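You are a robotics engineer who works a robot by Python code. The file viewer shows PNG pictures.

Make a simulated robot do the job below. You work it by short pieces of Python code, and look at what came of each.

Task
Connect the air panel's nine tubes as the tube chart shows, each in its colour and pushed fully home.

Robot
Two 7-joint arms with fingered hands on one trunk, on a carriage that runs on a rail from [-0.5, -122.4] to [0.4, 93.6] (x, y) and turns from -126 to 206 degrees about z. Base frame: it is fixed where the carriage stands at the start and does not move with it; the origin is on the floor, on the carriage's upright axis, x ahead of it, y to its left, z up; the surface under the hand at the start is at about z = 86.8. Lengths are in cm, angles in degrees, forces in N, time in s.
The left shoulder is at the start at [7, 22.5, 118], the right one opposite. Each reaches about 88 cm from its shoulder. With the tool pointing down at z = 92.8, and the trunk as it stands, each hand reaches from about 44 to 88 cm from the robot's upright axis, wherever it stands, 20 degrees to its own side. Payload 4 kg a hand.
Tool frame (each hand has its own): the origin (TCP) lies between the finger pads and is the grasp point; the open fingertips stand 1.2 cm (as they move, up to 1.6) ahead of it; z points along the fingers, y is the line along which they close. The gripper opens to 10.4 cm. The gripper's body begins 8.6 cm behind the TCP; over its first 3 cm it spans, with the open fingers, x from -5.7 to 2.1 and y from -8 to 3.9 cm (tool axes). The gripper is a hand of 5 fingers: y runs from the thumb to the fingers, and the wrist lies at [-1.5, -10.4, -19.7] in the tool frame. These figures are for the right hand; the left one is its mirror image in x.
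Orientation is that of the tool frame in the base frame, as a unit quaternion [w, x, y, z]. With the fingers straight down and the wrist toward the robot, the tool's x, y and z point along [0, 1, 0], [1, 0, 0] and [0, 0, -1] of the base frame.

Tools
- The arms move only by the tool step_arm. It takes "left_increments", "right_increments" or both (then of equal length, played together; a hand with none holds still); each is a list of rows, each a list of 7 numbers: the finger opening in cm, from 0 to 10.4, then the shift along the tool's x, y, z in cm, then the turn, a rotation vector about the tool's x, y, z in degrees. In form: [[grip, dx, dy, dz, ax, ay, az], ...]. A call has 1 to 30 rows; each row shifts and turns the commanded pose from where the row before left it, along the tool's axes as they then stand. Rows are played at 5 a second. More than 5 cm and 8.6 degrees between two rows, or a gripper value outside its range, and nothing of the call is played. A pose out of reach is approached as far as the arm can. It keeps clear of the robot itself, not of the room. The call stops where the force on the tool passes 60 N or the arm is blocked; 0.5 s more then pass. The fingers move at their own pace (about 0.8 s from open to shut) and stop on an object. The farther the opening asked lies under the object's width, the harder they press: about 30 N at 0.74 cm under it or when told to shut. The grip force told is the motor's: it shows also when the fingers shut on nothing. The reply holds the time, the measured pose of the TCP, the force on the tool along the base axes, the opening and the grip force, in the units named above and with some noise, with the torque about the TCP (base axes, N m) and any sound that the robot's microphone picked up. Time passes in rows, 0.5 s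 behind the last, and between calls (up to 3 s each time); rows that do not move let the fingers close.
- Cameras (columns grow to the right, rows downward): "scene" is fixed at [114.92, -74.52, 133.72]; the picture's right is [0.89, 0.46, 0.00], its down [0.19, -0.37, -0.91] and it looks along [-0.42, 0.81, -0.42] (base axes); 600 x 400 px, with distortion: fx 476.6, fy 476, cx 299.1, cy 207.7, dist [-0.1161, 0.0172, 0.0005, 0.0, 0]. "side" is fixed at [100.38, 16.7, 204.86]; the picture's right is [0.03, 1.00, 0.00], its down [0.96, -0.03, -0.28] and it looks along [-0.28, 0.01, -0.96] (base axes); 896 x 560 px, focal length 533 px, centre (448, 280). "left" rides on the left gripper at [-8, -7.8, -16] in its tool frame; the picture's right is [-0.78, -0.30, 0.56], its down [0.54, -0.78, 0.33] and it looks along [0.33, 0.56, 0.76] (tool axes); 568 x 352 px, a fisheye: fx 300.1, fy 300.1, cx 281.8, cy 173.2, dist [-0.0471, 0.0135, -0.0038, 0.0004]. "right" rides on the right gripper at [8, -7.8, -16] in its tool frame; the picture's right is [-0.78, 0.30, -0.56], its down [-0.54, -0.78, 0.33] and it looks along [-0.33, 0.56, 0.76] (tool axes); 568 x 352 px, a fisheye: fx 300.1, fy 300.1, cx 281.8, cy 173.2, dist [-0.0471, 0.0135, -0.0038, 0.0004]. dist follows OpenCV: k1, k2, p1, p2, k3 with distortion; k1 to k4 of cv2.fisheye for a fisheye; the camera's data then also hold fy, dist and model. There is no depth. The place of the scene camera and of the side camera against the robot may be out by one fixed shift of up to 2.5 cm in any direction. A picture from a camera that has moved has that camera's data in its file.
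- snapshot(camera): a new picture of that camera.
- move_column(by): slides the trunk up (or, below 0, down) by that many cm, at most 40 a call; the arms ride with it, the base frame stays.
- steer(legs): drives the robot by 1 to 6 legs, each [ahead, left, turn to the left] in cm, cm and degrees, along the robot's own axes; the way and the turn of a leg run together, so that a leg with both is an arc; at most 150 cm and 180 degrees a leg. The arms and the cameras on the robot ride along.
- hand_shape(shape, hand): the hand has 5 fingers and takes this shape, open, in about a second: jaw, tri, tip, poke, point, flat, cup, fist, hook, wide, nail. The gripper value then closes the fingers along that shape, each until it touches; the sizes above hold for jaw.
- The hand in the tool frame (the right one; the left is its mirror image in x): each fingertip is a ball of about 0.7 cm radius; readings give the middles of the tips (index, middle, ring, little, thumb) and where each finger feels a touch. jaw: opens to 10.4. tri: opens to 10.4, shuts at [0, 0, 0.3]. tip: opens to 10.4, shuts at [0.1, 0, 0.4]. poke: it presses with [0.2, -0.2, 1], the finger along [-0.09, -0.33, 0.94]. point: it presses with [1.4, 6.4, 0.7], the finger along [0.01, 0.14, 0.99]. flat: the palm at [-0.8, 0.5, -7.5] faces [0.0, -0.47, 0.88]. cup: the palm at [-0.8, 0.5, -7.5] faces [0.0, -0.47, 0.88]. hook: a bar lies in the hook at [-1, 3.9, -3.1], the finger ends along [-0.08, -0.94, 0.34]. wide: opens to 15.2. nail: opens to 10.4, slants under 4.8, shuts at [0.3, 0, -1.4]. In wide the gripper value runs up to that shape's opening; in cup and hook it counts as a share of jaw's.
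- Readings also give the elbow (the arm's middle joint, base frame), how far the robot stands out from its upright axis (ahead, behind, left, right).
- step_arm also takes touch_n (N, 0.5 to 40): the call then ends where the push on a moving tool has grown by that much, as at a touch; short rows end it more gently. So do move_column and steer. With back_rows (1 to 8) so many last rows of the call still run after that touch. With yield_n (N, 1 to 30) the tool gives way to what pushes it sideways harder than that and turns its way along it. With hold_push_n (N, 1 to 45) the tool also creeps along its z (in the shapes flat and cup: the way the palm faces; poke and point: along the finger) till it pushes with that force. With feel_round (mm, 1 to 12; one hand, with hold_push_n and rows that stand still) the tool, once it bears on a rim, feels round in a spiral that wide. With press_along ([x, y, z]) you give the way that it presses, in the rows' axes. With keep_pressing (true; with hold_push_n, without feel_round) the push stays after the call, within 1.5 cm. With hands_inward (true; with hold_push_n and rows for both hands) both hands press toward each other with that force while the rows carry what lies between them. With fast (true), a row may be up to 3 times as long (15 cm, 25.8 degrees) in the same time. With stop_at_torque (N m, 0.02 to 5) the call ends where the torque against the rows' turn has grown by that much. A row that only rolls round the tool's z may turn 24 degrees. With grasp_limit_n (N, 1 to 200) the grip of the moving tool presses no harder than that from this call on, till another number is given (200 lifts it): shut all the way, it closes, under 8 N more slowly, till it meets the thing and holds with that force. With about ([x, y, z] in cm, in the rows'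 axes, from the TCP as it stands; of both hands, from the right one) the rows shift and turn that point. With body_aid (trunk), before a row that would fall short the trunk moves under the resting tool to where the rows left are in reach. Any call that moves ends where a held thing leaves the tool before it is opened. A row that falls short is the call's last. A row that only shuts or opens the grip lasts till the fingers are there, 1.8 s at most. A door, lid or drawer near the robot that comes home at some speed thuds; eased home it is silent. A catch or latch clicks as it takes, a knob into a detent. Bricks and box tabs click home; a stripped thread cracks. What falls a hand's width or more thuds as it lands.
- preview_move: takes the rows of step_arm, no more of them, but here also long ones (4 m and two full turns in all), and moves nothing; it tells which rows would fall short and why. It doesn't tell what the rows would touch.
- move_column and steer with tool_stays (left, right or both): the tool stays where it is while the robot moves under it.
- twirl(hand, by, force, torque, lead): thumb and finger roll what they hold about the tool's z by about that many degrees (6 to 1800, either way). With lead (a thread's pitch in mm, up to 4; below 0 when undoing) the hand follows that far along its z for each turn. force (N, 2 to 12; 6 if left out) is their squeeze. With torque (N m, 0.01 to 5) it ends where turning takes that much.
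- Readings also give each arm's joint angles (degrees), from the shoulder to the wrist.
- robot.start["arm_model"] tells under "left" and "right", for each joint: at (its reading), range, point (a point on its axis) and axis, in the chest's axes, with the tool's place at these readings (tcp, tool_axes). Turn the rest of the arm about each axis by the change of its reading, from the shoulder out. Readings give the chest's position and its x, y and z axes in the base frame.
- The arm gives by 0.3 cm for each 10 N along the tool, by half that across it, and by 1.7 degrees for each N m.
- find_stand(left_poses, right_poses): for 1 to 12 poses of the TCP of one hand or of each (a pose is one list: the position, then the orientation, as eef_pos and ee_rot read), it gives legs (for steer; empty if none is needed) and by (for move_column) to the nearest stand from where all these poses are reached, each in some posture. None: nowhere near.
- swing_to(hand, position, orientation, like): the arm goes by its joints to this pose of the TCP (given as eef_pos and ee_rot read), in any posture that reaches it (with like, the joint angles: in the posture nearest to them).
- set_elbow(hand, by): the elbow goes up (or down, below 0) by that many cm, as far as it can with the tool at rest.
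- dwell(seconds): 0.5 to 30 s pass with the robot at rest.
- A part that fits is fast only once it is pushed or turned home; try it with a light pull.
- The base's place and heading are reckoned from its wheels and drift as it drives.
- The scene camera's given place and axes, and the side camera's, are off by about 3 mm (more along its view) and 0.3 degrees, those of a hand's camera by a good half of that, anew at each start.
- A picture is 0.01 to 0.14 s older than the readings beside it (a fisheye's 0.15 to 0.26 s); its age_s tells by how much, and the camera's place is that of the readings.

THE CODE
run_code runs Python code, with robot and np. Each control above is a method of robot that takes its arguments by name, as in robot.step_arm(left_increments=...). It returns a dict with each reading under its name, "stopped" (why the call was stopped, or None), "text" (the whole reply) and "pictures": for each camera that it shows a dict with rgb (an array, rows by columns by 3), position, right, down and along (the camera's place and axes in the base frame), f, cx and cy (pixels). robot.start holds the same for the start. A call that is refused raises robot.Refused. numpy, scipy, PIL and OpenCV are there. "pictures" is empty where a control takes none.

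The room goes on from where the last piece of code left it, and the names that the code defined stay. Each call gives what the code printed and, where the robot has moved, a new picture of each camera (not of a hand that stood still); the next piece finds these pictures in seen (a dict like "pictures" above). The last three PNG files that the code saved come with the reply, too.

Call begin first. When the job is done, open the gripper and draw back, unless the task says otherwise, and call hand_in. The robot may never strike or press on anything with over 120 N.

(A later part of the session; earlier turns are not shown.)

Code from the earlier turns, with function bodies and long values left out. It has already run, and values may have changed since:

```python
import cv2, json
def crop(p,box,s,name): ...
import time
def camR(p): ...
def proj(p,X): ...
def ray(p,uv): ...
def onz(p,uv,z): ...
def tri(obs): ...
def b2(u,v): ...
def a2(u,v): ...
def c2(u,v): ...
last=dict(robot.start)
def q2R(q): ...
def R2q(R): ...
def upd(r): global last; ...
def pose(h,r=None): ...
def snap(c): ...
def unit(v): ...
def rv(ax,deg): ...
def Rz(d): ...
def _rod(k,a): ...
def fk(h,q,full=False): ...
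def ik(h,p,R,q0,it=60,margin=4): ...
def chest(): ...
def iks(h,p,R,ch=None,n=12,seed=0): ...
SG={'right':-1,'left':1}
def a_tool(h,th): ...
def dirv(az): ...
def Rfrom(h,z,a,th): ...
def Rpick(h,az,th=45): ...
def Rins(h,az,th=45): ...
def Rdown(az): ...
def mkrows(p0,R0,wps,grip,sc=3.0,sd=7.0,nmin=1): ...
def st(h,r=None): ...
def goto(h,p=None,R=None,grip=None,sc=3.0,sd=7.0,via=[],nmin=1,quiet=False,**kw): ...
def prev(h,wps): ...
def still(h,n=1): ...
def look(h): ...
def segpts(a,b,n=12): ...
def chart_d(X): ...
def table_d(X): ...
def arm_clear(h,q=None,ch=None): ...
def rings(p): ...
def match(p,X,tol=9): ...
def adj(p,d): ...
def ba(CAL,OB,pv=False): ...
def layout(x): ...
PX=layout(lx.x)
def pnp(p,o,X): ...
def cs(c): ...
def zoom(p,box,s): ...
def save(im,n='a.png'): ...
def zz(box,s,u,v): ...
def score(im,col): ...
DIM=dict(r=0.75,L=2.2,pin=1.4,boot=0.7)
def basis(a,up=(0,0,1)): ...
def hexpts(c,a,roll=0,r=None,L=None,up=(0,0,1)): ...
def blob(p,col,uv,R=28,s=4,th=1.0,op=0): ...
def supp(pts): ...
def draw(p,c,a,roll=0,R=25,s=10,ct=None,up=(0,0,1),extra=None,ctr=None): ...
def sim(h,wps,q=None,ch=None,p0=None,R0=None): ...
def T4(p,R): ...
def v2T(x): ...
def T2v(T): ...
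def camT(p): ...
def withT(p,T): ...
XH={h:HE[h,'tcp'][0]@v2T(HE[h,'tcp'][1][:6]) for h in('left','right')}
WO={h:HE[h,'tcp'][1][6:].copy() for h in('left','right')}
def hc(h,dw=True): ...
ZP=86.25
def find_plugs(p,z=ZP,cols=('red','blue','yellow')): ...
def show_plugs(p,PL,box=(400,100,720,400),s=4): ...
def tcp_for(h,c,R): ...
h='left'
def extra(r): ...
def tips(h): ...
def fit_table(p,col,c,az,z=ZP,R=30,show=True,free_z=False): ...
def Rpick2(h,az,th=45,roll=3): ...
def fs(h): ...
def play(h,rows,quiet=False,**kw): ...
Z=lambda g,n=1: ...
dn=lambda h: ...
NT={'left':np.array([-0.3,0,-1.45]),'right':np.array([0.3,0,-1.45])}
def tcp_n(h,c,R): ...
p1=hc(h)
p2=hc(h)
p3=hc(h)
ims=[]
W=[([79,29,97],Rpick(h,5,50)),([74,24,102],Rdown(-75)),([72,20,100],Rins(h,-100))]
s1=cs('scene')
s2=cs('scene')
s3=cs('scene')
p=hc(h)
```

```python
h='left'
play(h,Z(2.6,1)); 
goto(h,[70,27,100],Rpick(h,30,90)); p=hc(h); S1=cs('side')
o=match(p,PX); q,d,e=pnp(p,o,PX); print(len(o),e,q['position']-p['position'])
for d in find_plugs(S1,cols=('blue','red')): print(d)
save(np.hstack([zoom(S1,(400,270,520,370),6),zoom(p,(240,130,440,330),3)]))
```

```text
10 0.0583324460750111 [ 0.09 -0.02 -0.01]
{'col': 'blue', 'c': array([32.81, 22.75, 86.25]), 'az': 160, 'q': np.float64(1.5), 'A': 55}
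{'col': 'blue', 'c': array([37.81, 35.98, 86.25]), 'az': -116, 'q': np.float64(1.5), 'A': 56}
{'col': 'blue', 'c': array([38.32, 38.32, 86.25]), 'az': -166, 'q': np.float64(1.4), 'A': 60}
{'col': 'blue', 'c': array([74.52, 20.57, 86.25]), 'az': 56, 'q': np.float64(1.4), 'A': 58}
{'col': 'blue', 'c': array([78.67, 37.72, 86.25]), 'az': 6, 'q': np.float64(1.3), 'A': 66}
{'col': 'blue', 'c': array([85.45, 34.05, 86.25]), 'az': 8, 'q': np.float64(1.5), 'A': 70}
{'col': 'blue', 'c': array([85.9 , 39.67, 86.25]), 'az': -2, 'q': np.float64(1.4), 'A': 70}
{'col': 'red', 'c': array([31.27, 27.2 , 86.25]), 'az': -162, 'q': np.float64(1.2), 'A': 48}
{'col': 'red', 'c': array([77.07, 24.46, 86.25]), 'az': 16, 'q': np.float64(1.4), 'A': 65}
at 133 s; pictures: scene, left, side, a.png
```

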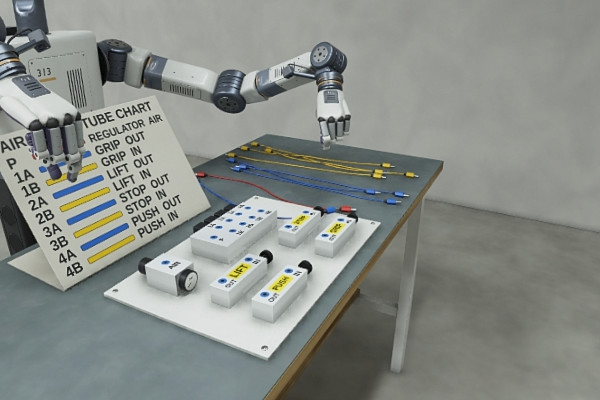

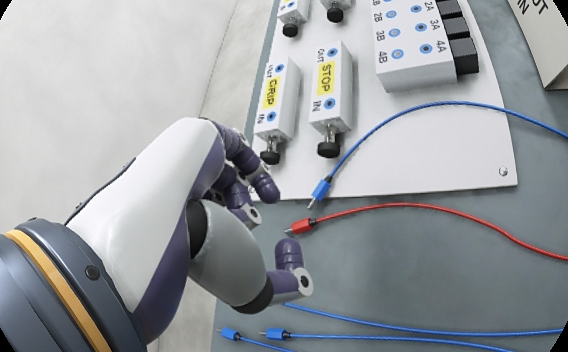

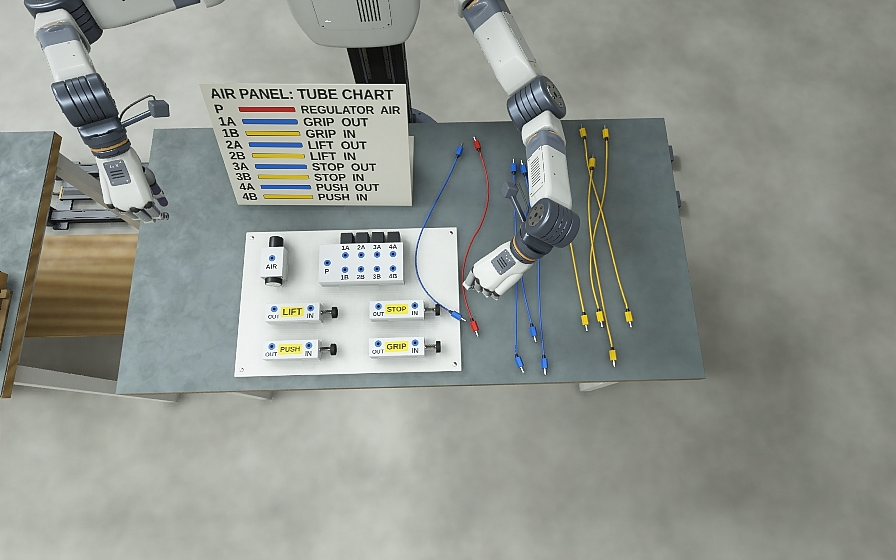

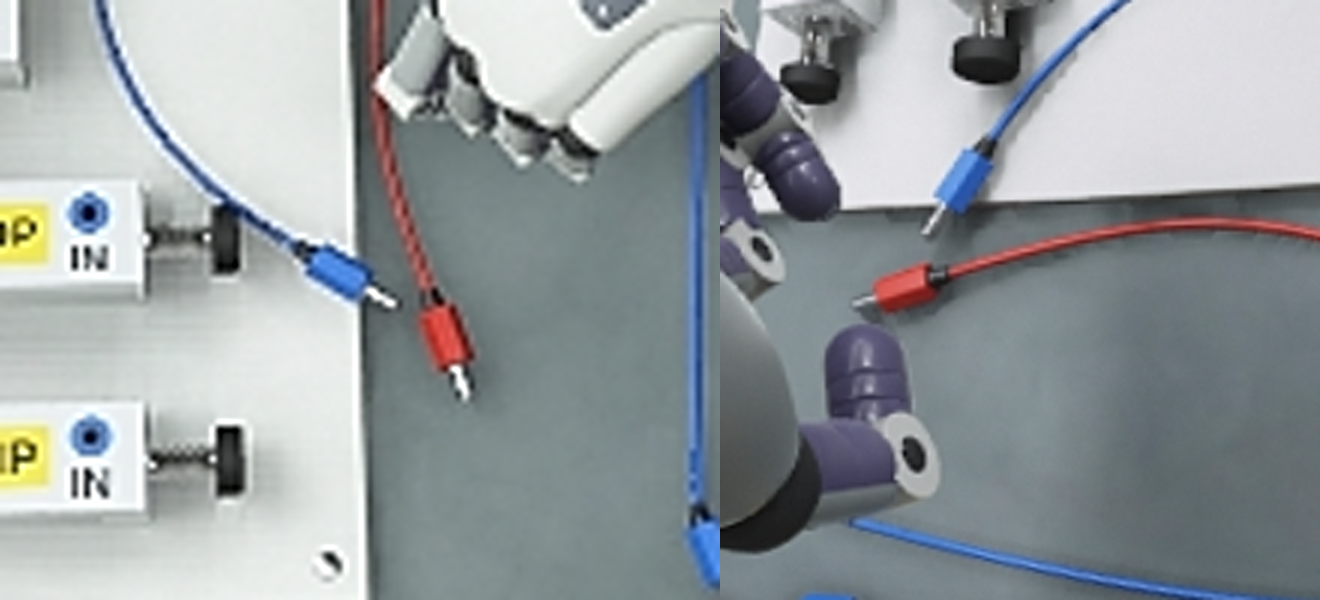

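```python
C1=cs('scene')
b0=(400,270); b1=(240,130)
tp=tri([(S1,zz(b0,6,398,304)),(q,zz(b1,3,927-720,236))]); bt=tri([(S1,zz(b0,6,294,245)),(q,zz(b1,3,990-720,139))]); print(tp,bt,np.linalg.norm(tp[0]-bt[0]))
tp2=tri([(S1,zz(b0,6,466,401)),(q,zz(b1,3,852-720,304))]); bt2=tri([(S1,zz(b0,6,429,287)),(q,zz(b1,3,948-720,273))]); print(tp2,bt2,np.linalg.norm(tp2[0]-bt2[0]))
a=unit(tp[0]-bt[0]); c=tp[0]-a*2.45; print(c,a)
save(np.hstack([draw(v,c,a,R=20,s=10) for v in(S1,q,C1)]))
```

```text
(array([76.03, 22.73, 87.07]), [0.08454387158888645, 0.16876232182902937]) (array([73.69, 18.98, 87.07]), [0.3217266156274255, 0.648301568837285]) 4.4163827586414275
(array([79.64, 25.21, 86.21]), [0.1256845663078048, 0.2336683473653332]) (array([75.3 , 23.99, 86.46]), [0.09784806805909016, 0.19712452696844404]) 4.513196165911973
[74.73 20.65 87.07] [0.53 0.85 0.  ]
at 133 s; pictures: a.png
```

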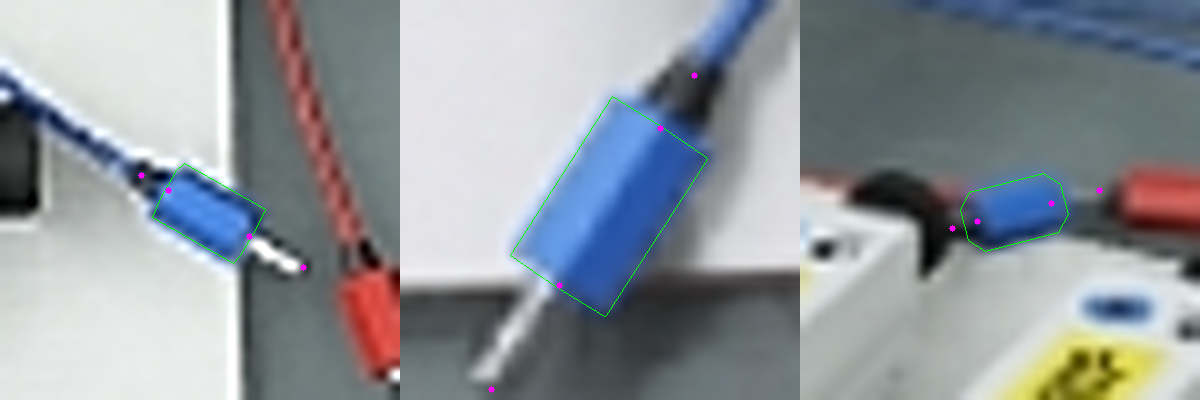

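```python
DIM.update(r=0.73,L=2.15,pin=1.4,boot=0.85)
c,az,e,z=fit_table(q,'blue',c,58,z=87.07); print(c,az,e)
R_=Rpick(h,az,90); p_=tcp_n(h,c,R_); print(p_,sim(h,[(p_+[0,0,3],R_),(p_,R_)]))
goto(h,p_+[0,0,2.0],R_,via=[(p_+[0,0,5],R_)],grip=2.6)
p=hc(h); c_2,az2,e,z=fit_table(p,'blue',c,az,z=87.07,free_z=True); print(c_2,az2,e)
p_=tcp_n(h,[c_2[0],c_2[1],87.07],R_)
goto(h,p_+[0,0,0.4],R_,sc=0.5); print(fs(h))
play(h,Z(2.6,6),hold_push_n=3); print(fs(h))
p0=hc(h)
play(h,Z(0,6),hold_push_n=3,grasp_limit_n=5); print(fs(h))
p1=hc(h)
goto(h,pose(h)[0]+[0,0,1.6],sc=0.8); print(fs(h))
p2=hc(h); upd(robot.dwell(seconds=15)); still(h,2); print(fs(h)); p3=hc(h)
save(np.hstack([zoom(q_,(235,170,325,280),4) for q_ in(p0,p1,p2,p3)]))
```

```text
[74.61 20.63 87.07] 57.66835921493403 0.6952685617113684
[74.8  20.74 86.06] {'err': 0.0, 'lim': 32, 'chart': 14.3, 'table': 10.1, 'q': array([ 59.,  20., -37.,  51.,  55., -63., -22.])}
[74.92 20.7  86.9 ] 52.299552439987046 0.4545591110949602
  p=[75.05 20.6  86.64] F=[0.5, -0.1, -0.5] w=2.58 gf=0.0 tips=[-0.2, 2.07, -1.43],[-0.15, -2.07, -1.4]
  >> ['left_touch: [[-0.6, 1.54, -0.61], -, -, -, -]']
  p=[75.02 20.68 86.22] F=[0.23, 0.01, 0.63] w=2.67 gf=0.0 tips=[-0.23, 2.03, -1.4],[-0.15, -2.07, -1.4]
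  >> ['left_touch: [[-0.5, 0.9, -1.21], -, -, -, [-0.31, -0.99, -1.32]]']
  p=[75.02 20.65 86.2 ] F=[0.7, -0.21, 2.79] w=1.1 gf=4.9 tips=[-0.43, 1.2, -1.47],[-0.23, -1.4, -1.46]
  >> ['left_touch: [[-0.42, 0.56, -1.39], -, -, -, [-0.35, -0.84, -1.23]]']
  goto off 0.35 0.1 left p=[74.93 20.71 87.47] F=[-0.1, 0.1, 0.5] w=1.06 gf=5.4 q=[59.3, 20.4, -35.9, 51.9, 53.9, -64.8, -21.3] stop=None
  p=[74.93 20.71 87.47] F=[-0.1, 0.1, 0.5] w=1.06 gf=5.4 tips=[-0.43, 1.2, -1.47],[-0.23, -1.4, -1.46]
  >> ['left_touch: [[-0.36, 0.62, -1.39], -, -, -, [-0.34, -0.9, -1.3]]']
  p=[74.95 20.73 87.45] F=[-0.55, -0.04, 0.29] w=1.0 gf=5.2 tips=[-0.32, 1.07, -1.37],[-0.22, -1.44, -1.53]
at 158 s; pictures: scene, left, side, a.png
```

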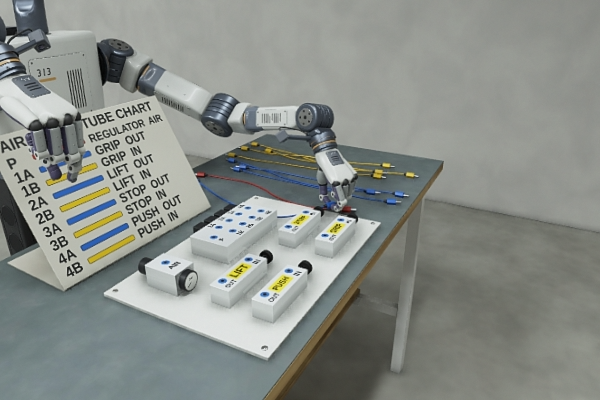

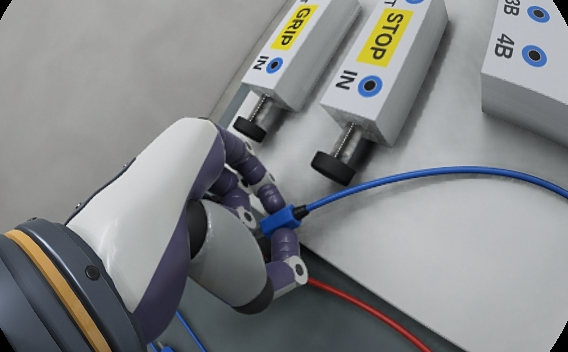

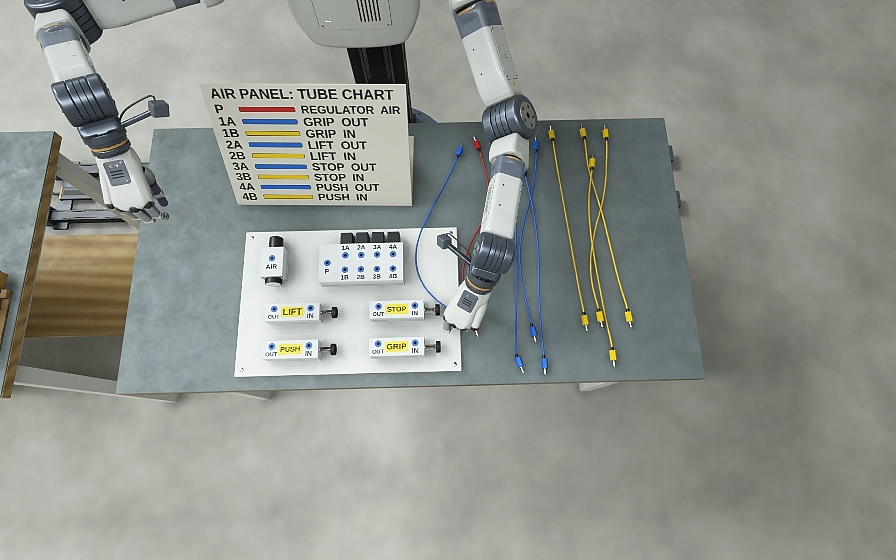

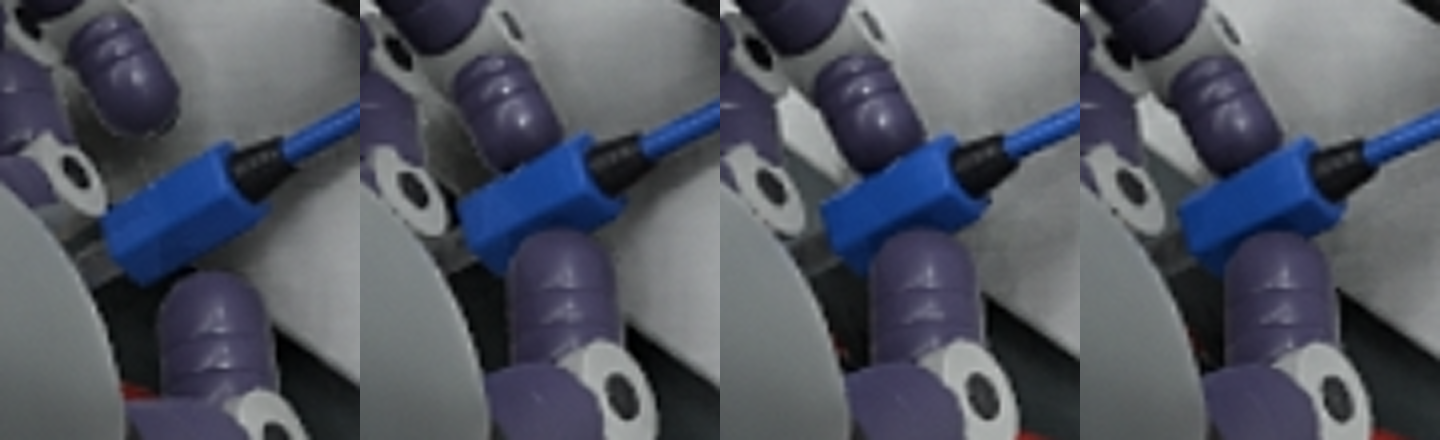

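```python
R_=Rpick(h,25,90)
goto(h,[75,29,86.6],R_,via=[([75,22,88.5],Rpick(h,50,90)),([75,28,88.3],Rpick(h,30,90))],sc=1.5,sd=4); print(fs(h))
ims=[zoom(hc(h),(235,170,325,280),4)]
for f_ in(12,20,30):
    r=play(h,Z(0,25),grasp_limit_n=f_); print(f_,fs(h)); ims.append(zoom(hc(h),(235,170,325,280),4))
    if r['stopped']: break
save(np.hstack(ims))
```

```text
>> ['left_touch: [[-0.37, 0.63, -1.55], -, -, -, [-0.37, -0.87, -1.36]]', 'left hand out of reach, approached as far as the arm can: row 7 (row 7: the arm is stretched; short by 0.9 cm and 3.0 degrees)']
  goto off 2.78 7.6 left p=[75.03 26.91 88.44] F=[-0.6, 1.3, 0.4] w=0.89 gf=5.1 q=[76.0, 15.2, -31.2, 11.6, 69.2, -72.9, -73.0] stop=None
  p=[75.03 26.91 88.44] F=[-0.6, 1.3, 0.4] w=0.89 gf=5.1 tips=[-0.43, 1.12, -1.42],[-0.21, -1.35, -1.66]
  >> ['left_touch: [[-0.2, 0.47, -1.26], -, -, -, [-0.36, -0.84, -1.46]]']
12   p=[75.03 26.92 88.41] F=[0.0, 0.11, 0.0] w=0.77 gf=11.8 tips=[-0.36, 0.96, -1.45],[-0.34, -1.33, -1.51]
  >> ['left_touch: [[-0.26, 0.51, -1.19], -, -, -, [-0.37, -0.83, -1.36]]']
20   p=[75.03 26.92 88.41] F=[-0.07, 0.05, -0.12] w=0.64 gf=20.0 tips=[-0.32, 0.9, -1.4],[-0.34, -1.33, -1.51]
  >> ['left_touch: [[-0.21, 0.57, -1.12], -, -, -, [-0.3, -0.84, -1.4]]']
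30   p=[75.03 26.92 88.41] F=[0.05, 0.05, -0.11] w=0.63 gf=29.6 tips=[-0.42, 0.83, -1.25],[-0.27, -1.25, -1.44]
at 177 s; pictures: scene, left, side, a.png
```

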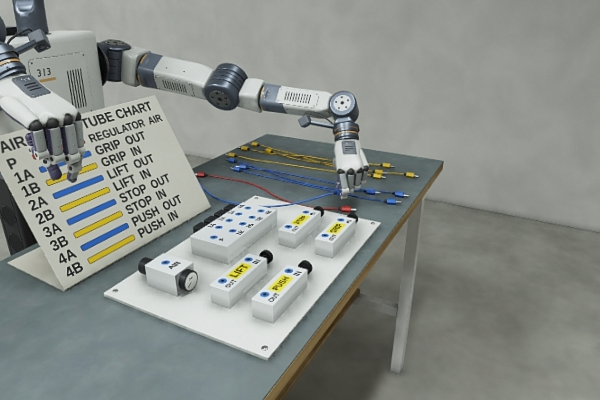

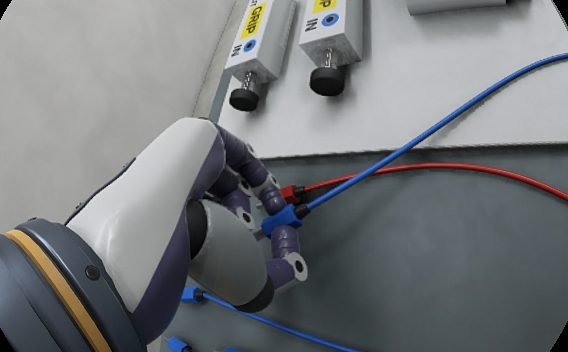

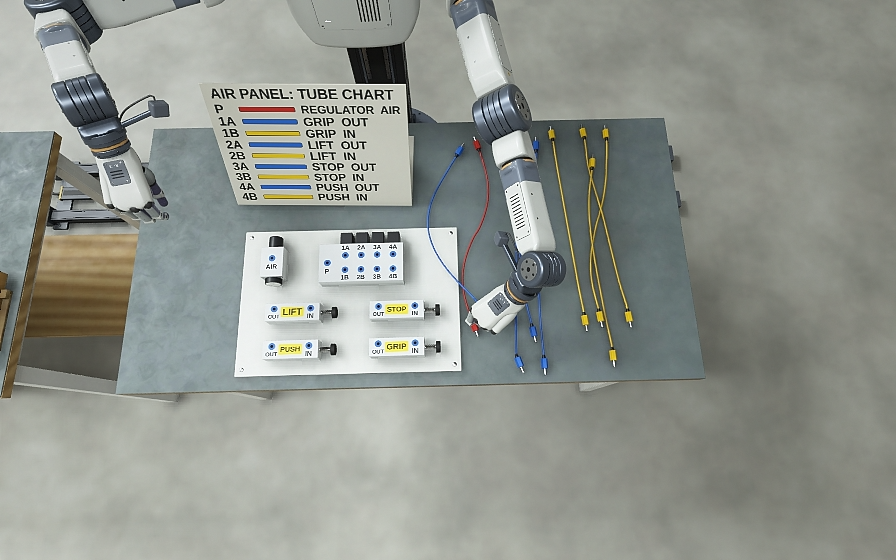

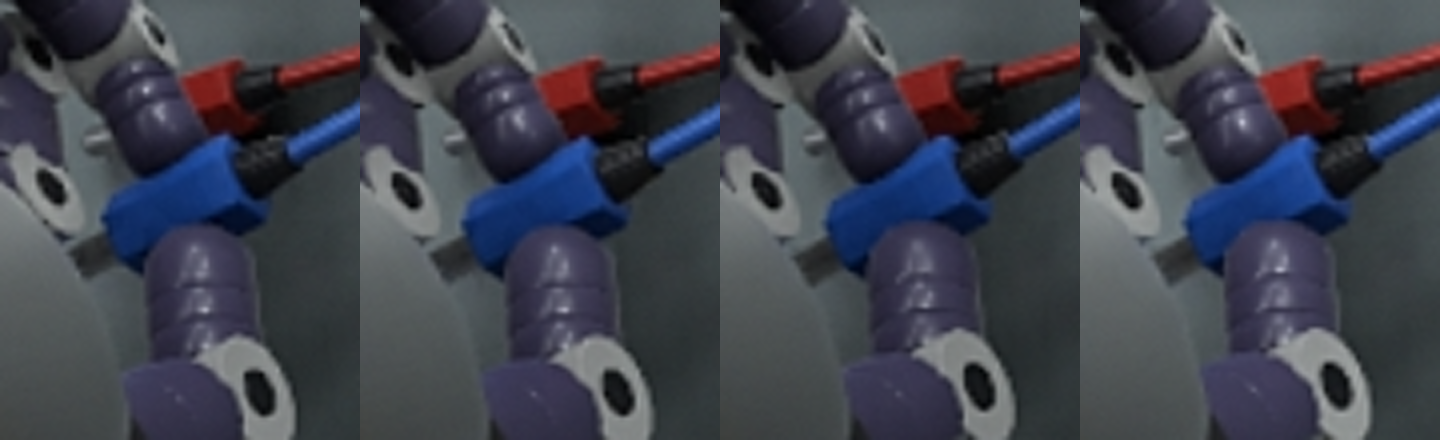

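```python
t0=time.time(); ts=last['time']
def arc(h,piv_tool,ang,n,dz=0,axis=None):
    p,R=pose(h); P0=p+R@piv_tool; ax=R[:,1] if axis is None else axis; W=[]
    for t in np.arange(1,n+1)/n:
        R2=rv(ax,ang*t)@R; W.append((P0+np.array([0,0,dz(t) if callable(dz) else dz*t])-R2@piv_tool,R2))
    return W
R_=Rpick(h,30,90); p_=tcp_n(h,[71,29,ZP+0.1],R_); print(p_,sim(h,[(p_+[0,0,1],R_)]))
goto(h,p_+[0,0,0.8],R_,sc=1); print(fs(h))
play(h,Z(0,4),grasp_limit_n=4); print(fs(h))
r=goto(h,p_+[0,0,-0.4],R_,sc=0.12,touch_n=1.5,quiet=True); print(fs(h),last.get('left_touch'),r['stopped'])
ims=[zoom(hc(h),(225,160,335,290),4)]
W=arc(h,NT[h],-45,15,dz=lambda t:0.22*min(1,t*1.8)); print(W[-1][1][:,2],sim(h,W))
for k in range(3):
    goto(h,*W[5*k+4],via=W[5*k:5*k+4],quiet=True); print(fs(h),last.get('left_touch'),last['stopped']); ims.append(zoom(hc(h),(225,160,335,290),4))
    if last['stopped']: break
save(np.hstack(ims)); print(time.time()-t0,last['time']-ts)
```

```text
[71.29 29.   85.34] {'err': 0.0, 'lim': 27, 'chart': 13.9, 'table': 12.5, 'q': array([ 62.,  25., -30.,  38.,  71., -78., -66.])}
  >> ['left_touch: [[-0.16, 0.52, -1.14], -, -, -, [-0.32, -0.8, -1.36]]']
  p=[71.34 29.11 86.31] F=[0.0, -0.5, -0.2] w=0.63 gf=29.5 tips=[-0.41, 0.92, -1.35],[-0.27, -1.25, -1.44]
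  >> ['left_touch: [[-0.25, 0.44, -1.11], -, -, -, [-0.28, -0.93, -1.31]]']
  p=[71.35 29.1  86.34] F=[0.07, 0.09, 0.04] w=0.71 gf=4.4 tips=[-0.41, 0.92, -1.35],[-0.3, -1.51, -1.38]
  p=[71.36 29.01 85.44] F=[0.3, -0.5, 1.4] w=0.72 gf=4.0 tips=[-0.41, 0.92, -1.35],[-0.18, -1.5, -1.39] [[-0.32, 0.39, -1.25], None, None, None, [-0.35, -0.96, -1.39]] stopped in row 8 (left hand): the force on the tool changed by as much as was asked; the commanded pose now lies on the row's line, as far along as the tool got
[-0.61 -0.35 -0.71] {'err': 0.5, 'lim': 2, 'chart': 11.6, 'table': 10.8, 'q': array([  75.,   19.,  -30.,    4.,   79., -102.,  -61.])}
  p=[70.81 28.86 85.7 ] F=[-0.5, 0.0, -0.1] w=0.71 gf=4.2 tips=[-0.25, 1.04, -1.39],[-0.32, -1.34, -1.41] [[-0.3, 0.52, -1.41], None, None, None, [-0.34, -0.79, -1.31]] None
  p=[70.8  28.91 85.61] F=[0.1, -0.2, 0.1] w=0.71 gf=4.6 tips=[-0.25, 1.04, -1.39],[-0.32, -1.34, -1.41] [[-0.26, 0.55, -1.39], None, None, None, [-0.25, -0.81, -1.3]] None
  p=[70.8  28.92 85.62] F=[-0.1, -0.4, 0.0] w=0.71 gf=4.2 tips=[-0.25, 1.04, -1.39],[-0.32, -1.34, -1.41] [[-0.41, 0.39, -1.37], None, None, None, [-0.34, -0.85, -1.26]] None
25.2250759601593 8.799999999999983
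at 186 s; pictures: scene, left, side, a.png
```

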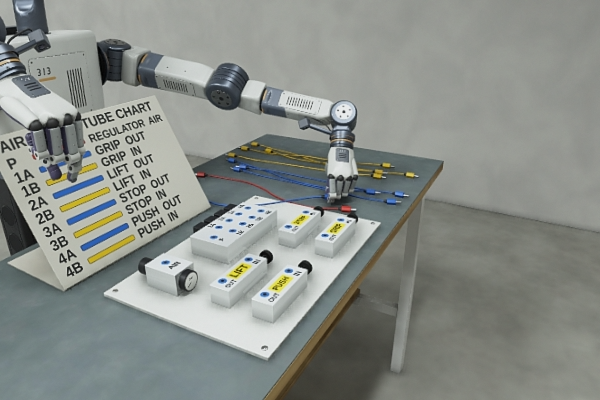

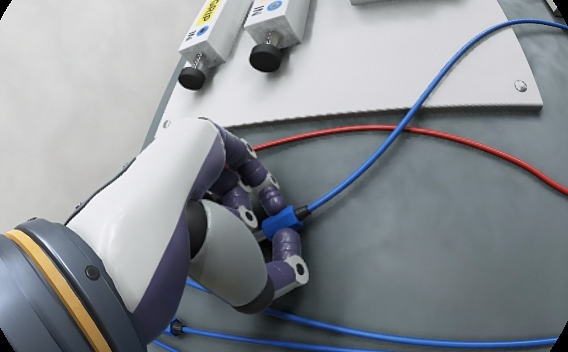

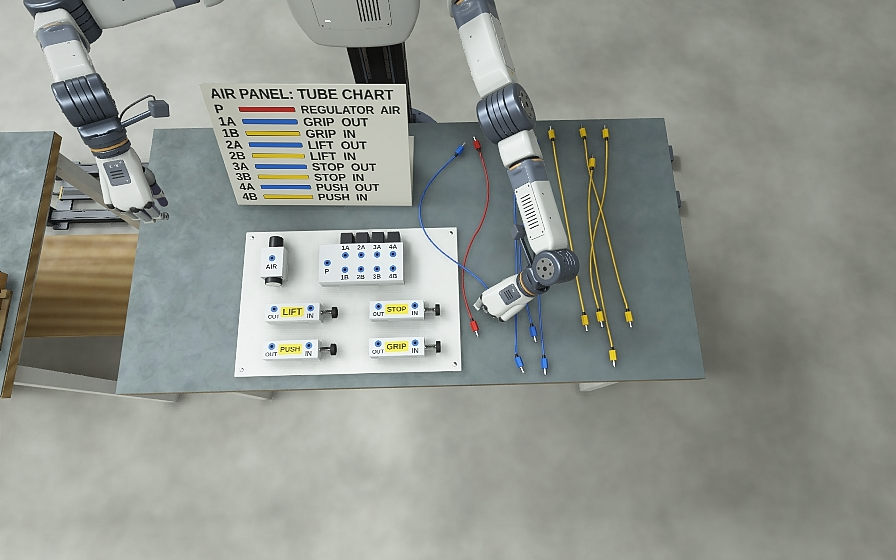

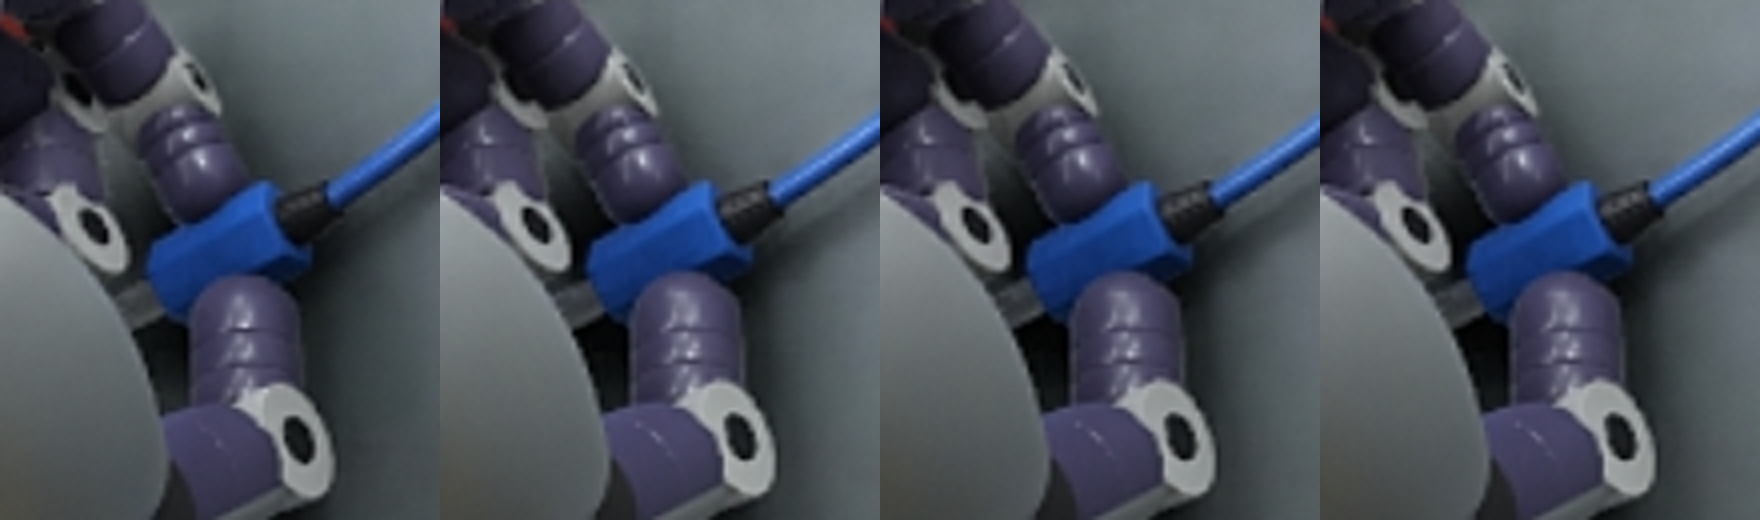

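```python
_goto=goto
def goto(h,p=None,R=None,via=[],check=True,**kw):
    p0,R0=pose(h); p=p0 if p is None else np.array(p,float); R=R0 if R is None else R
    if check:
        s=sim(h,list(via)+[(p,R)])
        if s['err']>0.03 or s['chart']<0.5 or s['table']<0.5: raise RuntimeError(f'path refused {s}')
    return _goto(h,p,R,via=via,**kw)
R_=Rpick(h,30,90); goto(h,[71.36,29.01,85.47],R_,sd=3,check=False,quiet=True); print(fs(h))
ims=[zoom(hc(h),(225,160,335,290),4)]
W=arc(h,NT[h],45,15,dz=lambda t:0.2*min(1,t*1.8)); print(W[-1][1][:,2],sim(h,W))
for k in range(3):
    goto(h,*W[5*k+4],via=W[5*k:5*k+4],quiet=True); print(fs(h),last.get('left_touch'),last['stopped']); ims.append(zoom(hc(h),(225,160,335,290),4))
    if last['stopped']: break
save(np.hstack(ims))
```

```text
p=[71.35 28.97 85.58] F=[0.1, -0.3, 1.1] w=0.71 gf=4.6 tips=[-0.25, 1.04, -1.39],[-0.32, -1.34, -1.41]
[ 0.61  0.35 -0.71] {'err': 0.0, 'lim': 39, 'chart': 15.9, 'table': 3.8, 'q': array([ 37.,  35., -30.,  82.,  42., -45., -55.])}
  p=[71.68 28.98 85.73] F=[-0.4, 0.5, 0.4] w=0.72 gf=4.0 tips=[-0.25, 1.04, -1.39],[-0.32, -1.34, -1.41] [[-0.35, 0.47, -1.36], None, None, None, [-0.31, -0.81, -1.3]] None
  p=[71.95 29.44 86.19] F=[0.5, 0.5, 1.2] w=0.71 gf=4.6 tips=[-0.25, 1.04, -1.39],[-0.32, -1.34, -1.41] [[-0.33, 0.57, -1.38], None, None, None, [-0.27, -0.84, -1.46]] None
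  p=[72.06 29.4  86.39] F=[-0.6, -0.9, 1.0] w=0.72 gf=4.1 tips=[-0.25, 1.04, -1.39],[-0.32, -1.34, -1.41] [[-0.27, 0.48, -1.34], None, None, None, [-0.3, -0.83, -1.44]] None
at 194 s; pictures: scene, left, side, a.png
```

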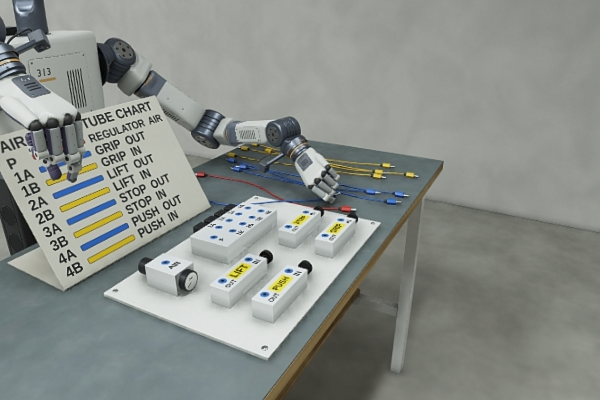

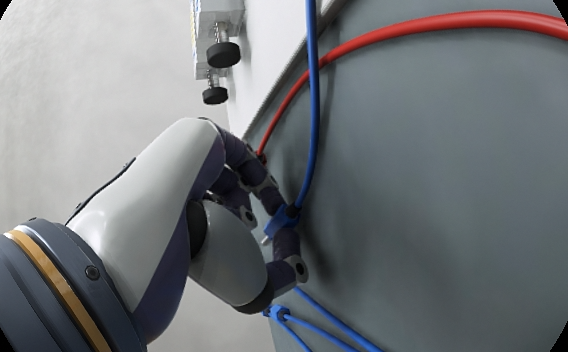

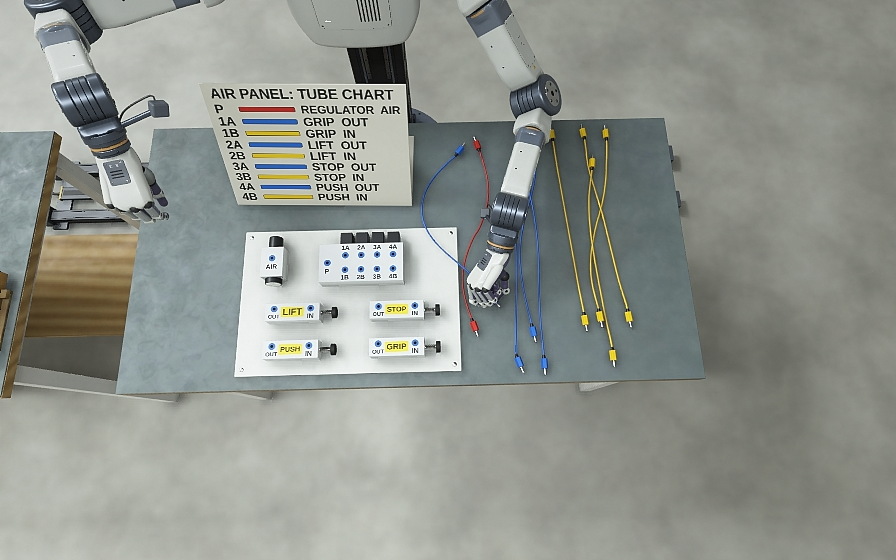

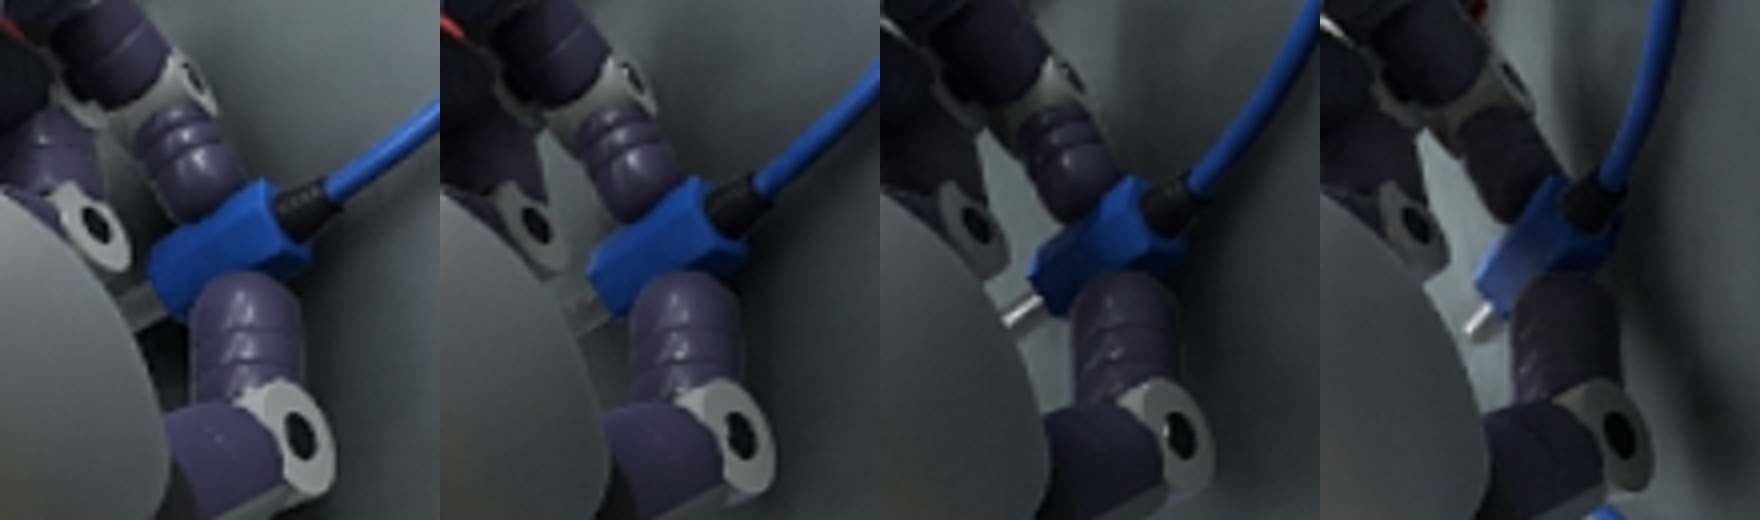

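```python
from scipy.optimize import minimize
def prob(im,col):
    im=im.astype(float); r,g,b=im[...,0],im[...,1],im[...,2]; s=r+g+b+30
    if col=='blue': v=((b+g-2*r)/s-0.235)/0.12
    elif col=='red': v=((r-np.maximum(g,b))/s-0.15)/0.12
    else: v=((np.minimum(r,g*1.15)-b)/s-0.17)/0.14
    return np.clip(v+.5,0,1)
def circ(c,a,r,n=12):
    a,u,v=basis(a); t=np.arange(n)*2*np.pi/n; return c+r*(np.outer(np.cos(t),u)+np.outer(np.sin(t),v))
def hexp(c,a,f):
    a=unit(a); u=unit(f-a*(f@a)); v=np.cross(a,u); t=np.radians(30+60*np.arange(6))
    ring=DIM['r']*(np.outer(np.cos(t),u)+np.outer(np.sin(t),v)); return np.vstack([c+a*DIM['L']/2+ring,c-a*DIM['L']/2+ring])
class View:
    def __init__(s,p,col,c,R=32,S=4,occ=[]):
        s.p=p; u=proj(p,c)[0]; s.box=(int(u[0])-R,int(u[1])-R,int(u[0])+R,int(u[1])+R); s.S=S
        s.z=zoom(p,s.box,S); s.P=prob(s.z,col).astype(np.float32); s.W=np.ones(s.P.shape,np.float32)
        for pts in occ: s.W*=1-s.poly(pts)
        s.W=np.maximum(s.W,(s.P>0.8)*1.0).astype(np.float32)
    def T(s,X): return (proj(s.p,X)-s.box[:2]+.5)*s.S-.5
    def poly(s,X):
        m=np.zeros(s.P.shape,np.uint8); cv2.fillConvexPoly(m,cv2.convexHull(np.round(s.T(X)*16).astype(np.int32)),255,cv2.LINE_AA,4); return m.astype(np.float32)/255
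    def render(s,c,a,f):
        L=DIM['L']/2; body=s.poly(hexp(c,a,f)); e=c-a*(L+DIM['boot'])
        boot=s.poly(np.vstack([circ(c-a*L,a,0.43),circ(e,a,0.31)])); tube=s.poly(np.vstack([circ(e,a,.22),circ(e-a*0.6,a,.22)]))
        if (s.p['position']-c)@a<-L: return np.maximum(body*(1-boot),tube)
        return np.maximum(body,tube*(1-boot))
    def cost(s,c,a,f):
        m=s.render(c,a,f); return float((m*(1-2*s.P)*s.W).sum())/s.S**2
    def show(s,c,a,f,k=2):
        z=cv2.resize(s.z,None,fx=k,fy=k,interpolation=cv2.INTER_CUBIC); m=cv2.resize(s.render(c,a,f),None,fx=k,fy=k)
        cv2.drawContours(z,cv2.findContours((m>.5).astype(np.uint8),cv2.RETR_LIST,cv2.CHAIN_APPROX_NONE)[0],-1,(0,255,0),1)
        cv2.drawContours(z,cv2.findContours((cv2.resize(s.W,None,fx=k,fy=k)<.5).astype(np.uint8),cv2.RETR_LIST,cv2.CHAIN_APPROX_NONE)[0],-1,(255,128,0),1)
        q=(s.T([c+a*(DIM['L']/2+DIM['pin'])])[0]+.5)*k-.5; cv2.circle(z,(int(round(q[0])),int(round(q[1]))),3,(255,0,255),-1)
        return z
def ball(c,r):
    t=np.random.RandomState(0).randn(80,3); return c+r*t/np.linalg.norm(t,axis=1)[:,None]
def tool_view(h,p): return withT(p,XH[h])
def pa(h,x):
    th,ps=np.radians(x[3]),np.radians(x[4]); a=np.array([SG[h]*np.sin(th)*np.cos(ps),np.sin(ps),np.cos(th)*np.cos(ps)])
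    n=np.array([SG[h]*np.cos(th),0,-np.sin(th)]); ft=np.array(last[h+'_fingertips']); m=(ft[0]+ft[4])/2
    c=m+x[0]*a+x[1]*n+np.array([0,x[2],0]); f=rv(a,x[5])@np.array([0,1.,0]); return c,a,f
def thumb_occ(h,off=np.zeros(3),R=np.eye(3)):
    t=np.array(last[h+'_fingertips'][4]); d=np.array([0,-1.5,-0.5]) if last[h+'_shape']=='nail' else np.array([0,-.5,-2])
    return np.vstack([ball(t,0.74),ball(t+d,0.78)])@R.T+off
def inhand(h,col,p=None,ths=(80,60,40,25),others=[],x0=None):
    p=p or look(h); ft=np.array(last[h+'_fingertips']); m=(ft[0]+ft[4])/2
    V=[View(tool_view(h,p),col,m,occ=[thumb_occ(h)])]+others
    def f(x):
        c,a,fl=pa(h,x); return sum(v.cost(c,a,fl) for v in V)+1.5*(((x[2]-0.03)/0.07)**2+(x[4]/3)**2+(x[1]/0.25)**2+(x[0]/0.6)**2+(x[5]/12)**2)
    best=None
    for th in ths:
        x=np.array([0.1,0,0,th,0,0.]) if x0 is None else np.array(x0,float)
        for it in range(2):
            s=minimize(f,x,method='Nelder-Mead',options=dict(initial_simplex=np.vstack([x,x+np.diag([.25,.15,.06,8,3,10])]),xatol=.02,fatol=.05,maxfev=400)); x=s.x
        if best is None or s.fun<best.fun: best=s
    c,a,fl=pa(h,best.x); return dict(c=c,a=a,f=fl,x=best.x,cost=best.fun,tip=c+a*(DIM['L']/2+DIM['pin']),img=np.hstack([cv2.resize(v.show(c,a,fl),(512,512)) for v in V]))
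t0=time.time(); IH=inhand(h,'blue',ths=(70,50)); print({k:v for k,v in IH.items() if k!='img'},time.time()-t0); save(IH['img'])
```

```text
{'c': array([-0.44, -0.14, -1.33]), 'a': array([ 0.9 , -0.05,  0.43]), 'f': array([-0.05,  0.99,  0.1 ]), 'x': array([-0.05, -0.15,  0.02, 64.31, -2.7 ,  6.64]), 'cost': np.float64(-475.6801046586843), 'tip': array([ 1.79, -0.25, -0.26])} 4.164712190628052
at 194 s; pictures: scene, side, a.png
```

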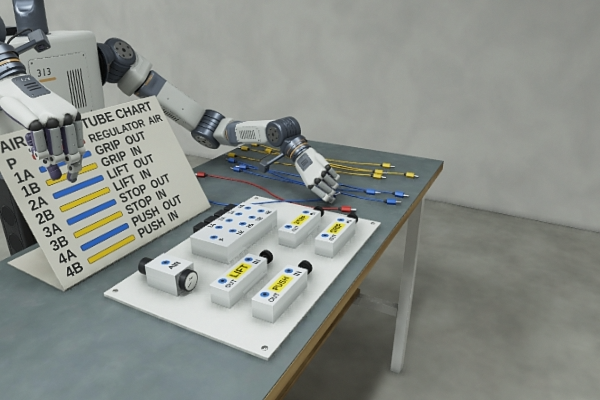

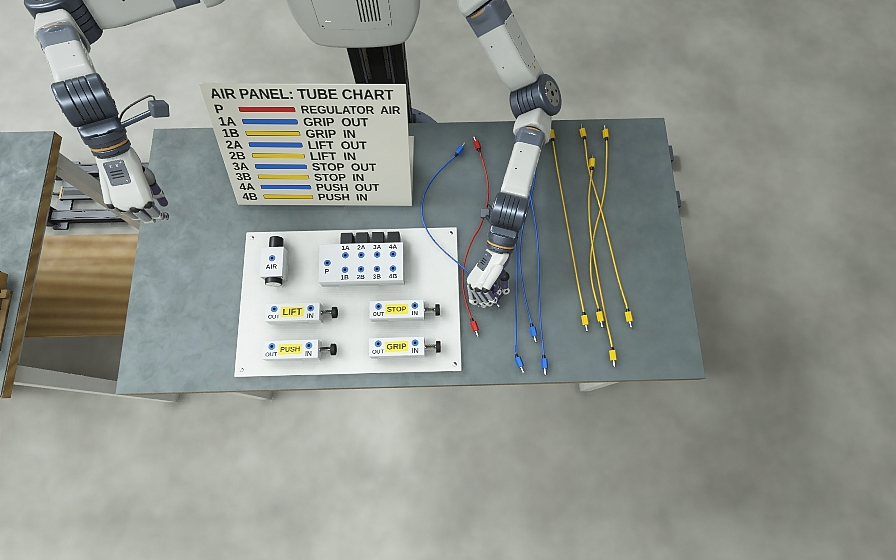

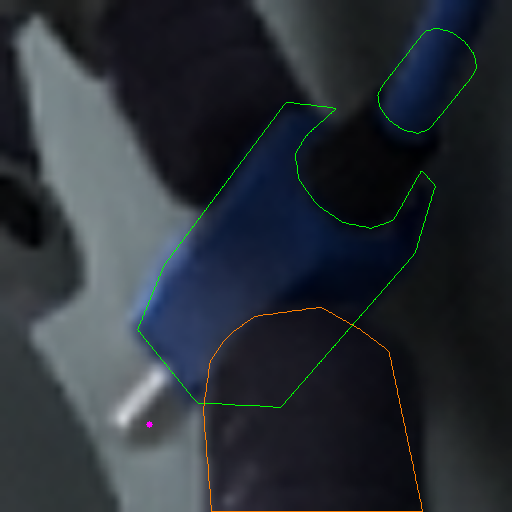

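```python
play(h,Z(0,4),grasp_limit_n=20); print(fs(h))
R_=Rins(h,-85,40); tipw=np.array([67,28,85.55]); p_=tipw-WO[h]-R_@IH['tip']
W=[(pose(h)[0]+[0,0,4],pose(h)[1]),(p_+[0,0,4],R_)]; print(sim(h,W))
goto(h,*W[1],via=W[:1],sc=1.5,sd=5); print(fs(h))
IH2=inhand(h,'blue',x0=IH['x'],ths=(0,)); print(IH2['x'],IH2['tip'])
p_=tipw-WO[h]-R_@IH2['tip']; goto(h,p_+[0,0,0.8],R_)
r=goto(h,p_+[0,0,-0.4],R_,sc=0.12,touch_n=1.5,quiet=True); print(fs(h),last.get('left_touch'),r['stopped'],p_)
save(np.hstack([IH2['img'],cv2.resize(zoom(cs('scene'),(270,140,380,250),5),(512,512))]))
```

```text
>> ['left_touch: [[-0.06, 0.48, -1.04], -, -, -, [-0.2, -0.76, -1.27]]']
  p=[72.05 29.42 86.39] F=[-0.18, -0.18, 0.68] w=0.63 gf=20.6 tips=[-0.4, 1.03, -1.34],[-0.25, -1.26, -1.49]
{'err': 0.0, 'lim': 42, 'chart': 17.0, 'table': 0.7, 'q': array([ 34.,  23.,   0.,  80.,  53., -73.,  16.])}
  >> ['left_touch: [[-0.19, 0.54, -1.16], -, -, -, [-0.32, -0.83, -1.37]]']
  p=[67.48 26.3  90.86] F=[-1.4, 0.6, -0.5] w=0.59 gf=19.8 tips=[-0.5, 0.81, -1.32],[-0.31, -1.34, -1.53]
[ -0.11   0.03   0.08  77.61  -4.32 -21.44] [ 1.91 -0.36 -0.95]
Traceback (most recent call last):
  File "code38", line 7, in <module>
    p_=tipw-WO[h]-R_@IH2['tip']; goto(h,p_+[0,0,0.8],R_)
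                                 ~~~~^^^^^^^^^^^^^^^^^^^
  File "code36", line 7, in goto
    if s['err']>0.03 or s['chart']<0.5 or s['table']<0.5: raise RuntimeError(f'path refused {s}')
                                                          ^^^^^^^^^^^^^^^^^^^^^^^^^^^^^^^^^^^^^^^
RuntimeError: path refused {'err': 0.0, 'lim': 46, 'chart': 18.8, 'table': -0.2, 'q': array([ 32.,  23.,  -1.,  77.,  54., -68.,  14.])}
at 201 s; pictures: scene, left, side
```

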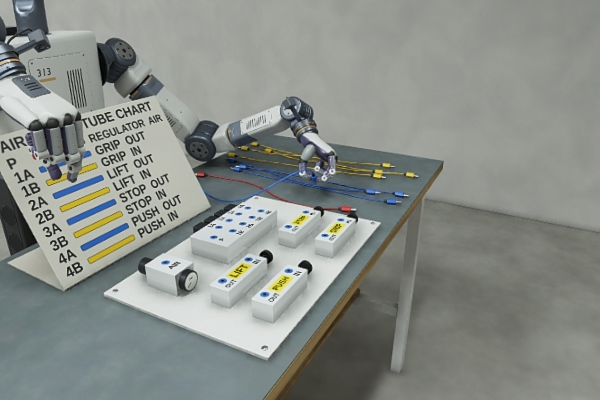

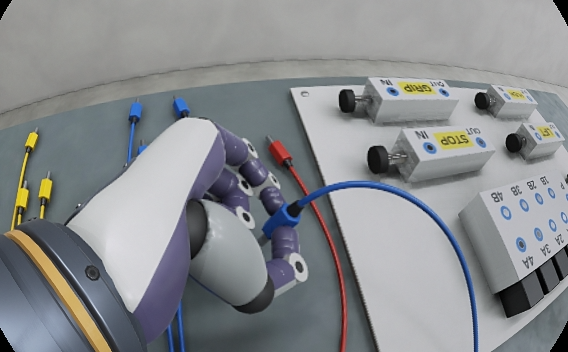

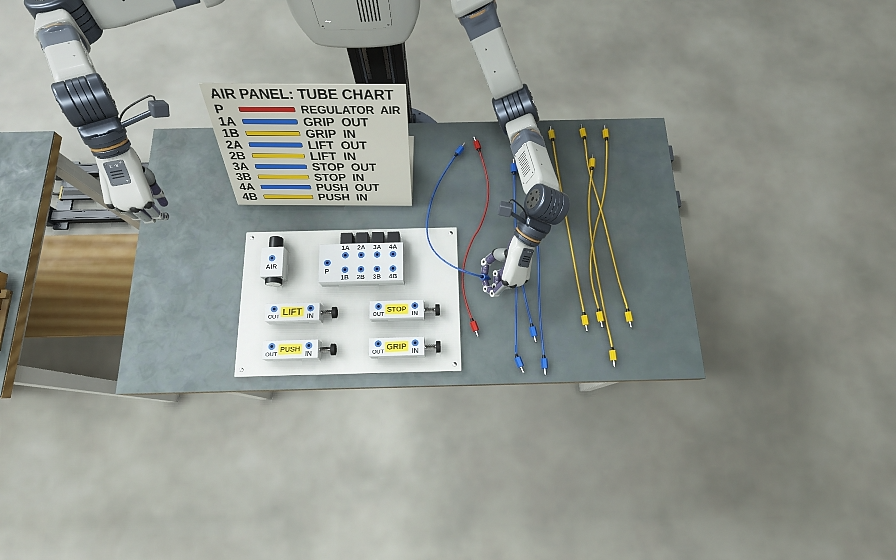

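```python
print(last['left_elbow'])
r=upd(robot.set_elbow(hand='left',by=12)); print(extra(r),last['left_elbow'],st(h),arm_clear(h))
IH3=inhand(h,'blue',ths=(80,60)); print(IH3['x'],IH3['tip'])
upd(robot.dwell(seconds=10))
IH4=inhand(h,'blue',ths=(80,60)); print(IH4['x'],IH4['tip'])
save(np.hstack([IH2['img'],IH3['img'],IH4['img']]))
```

```text
[26.04, 36.29, 93.78]
['left_touch: [[-0.21, 0.38, -1.17], -, -, -, [-0.34, -0.69, -1.36]]'] [25.21, 48.2, 106.03] left p=[67.48 26.32 90.88] F=[0.2, 0.3, -0.4] w=0.59 gf=19.9 q=[52.6, 52.4, -54.6, 79.2, 87.2, -40.3, 29.9] stop=None (21.2, 12.1)
[-0.1  -0.1   0.1  73.92 -3.6   8.72] [ 1.95 -0.25 -0.63]
[-0.05 -0.06  0.12 77.84 -4.27  8.42] [ 1.99 -0.29 -0.8 ]
at 214 s; pictures: scene, side, a.png
```

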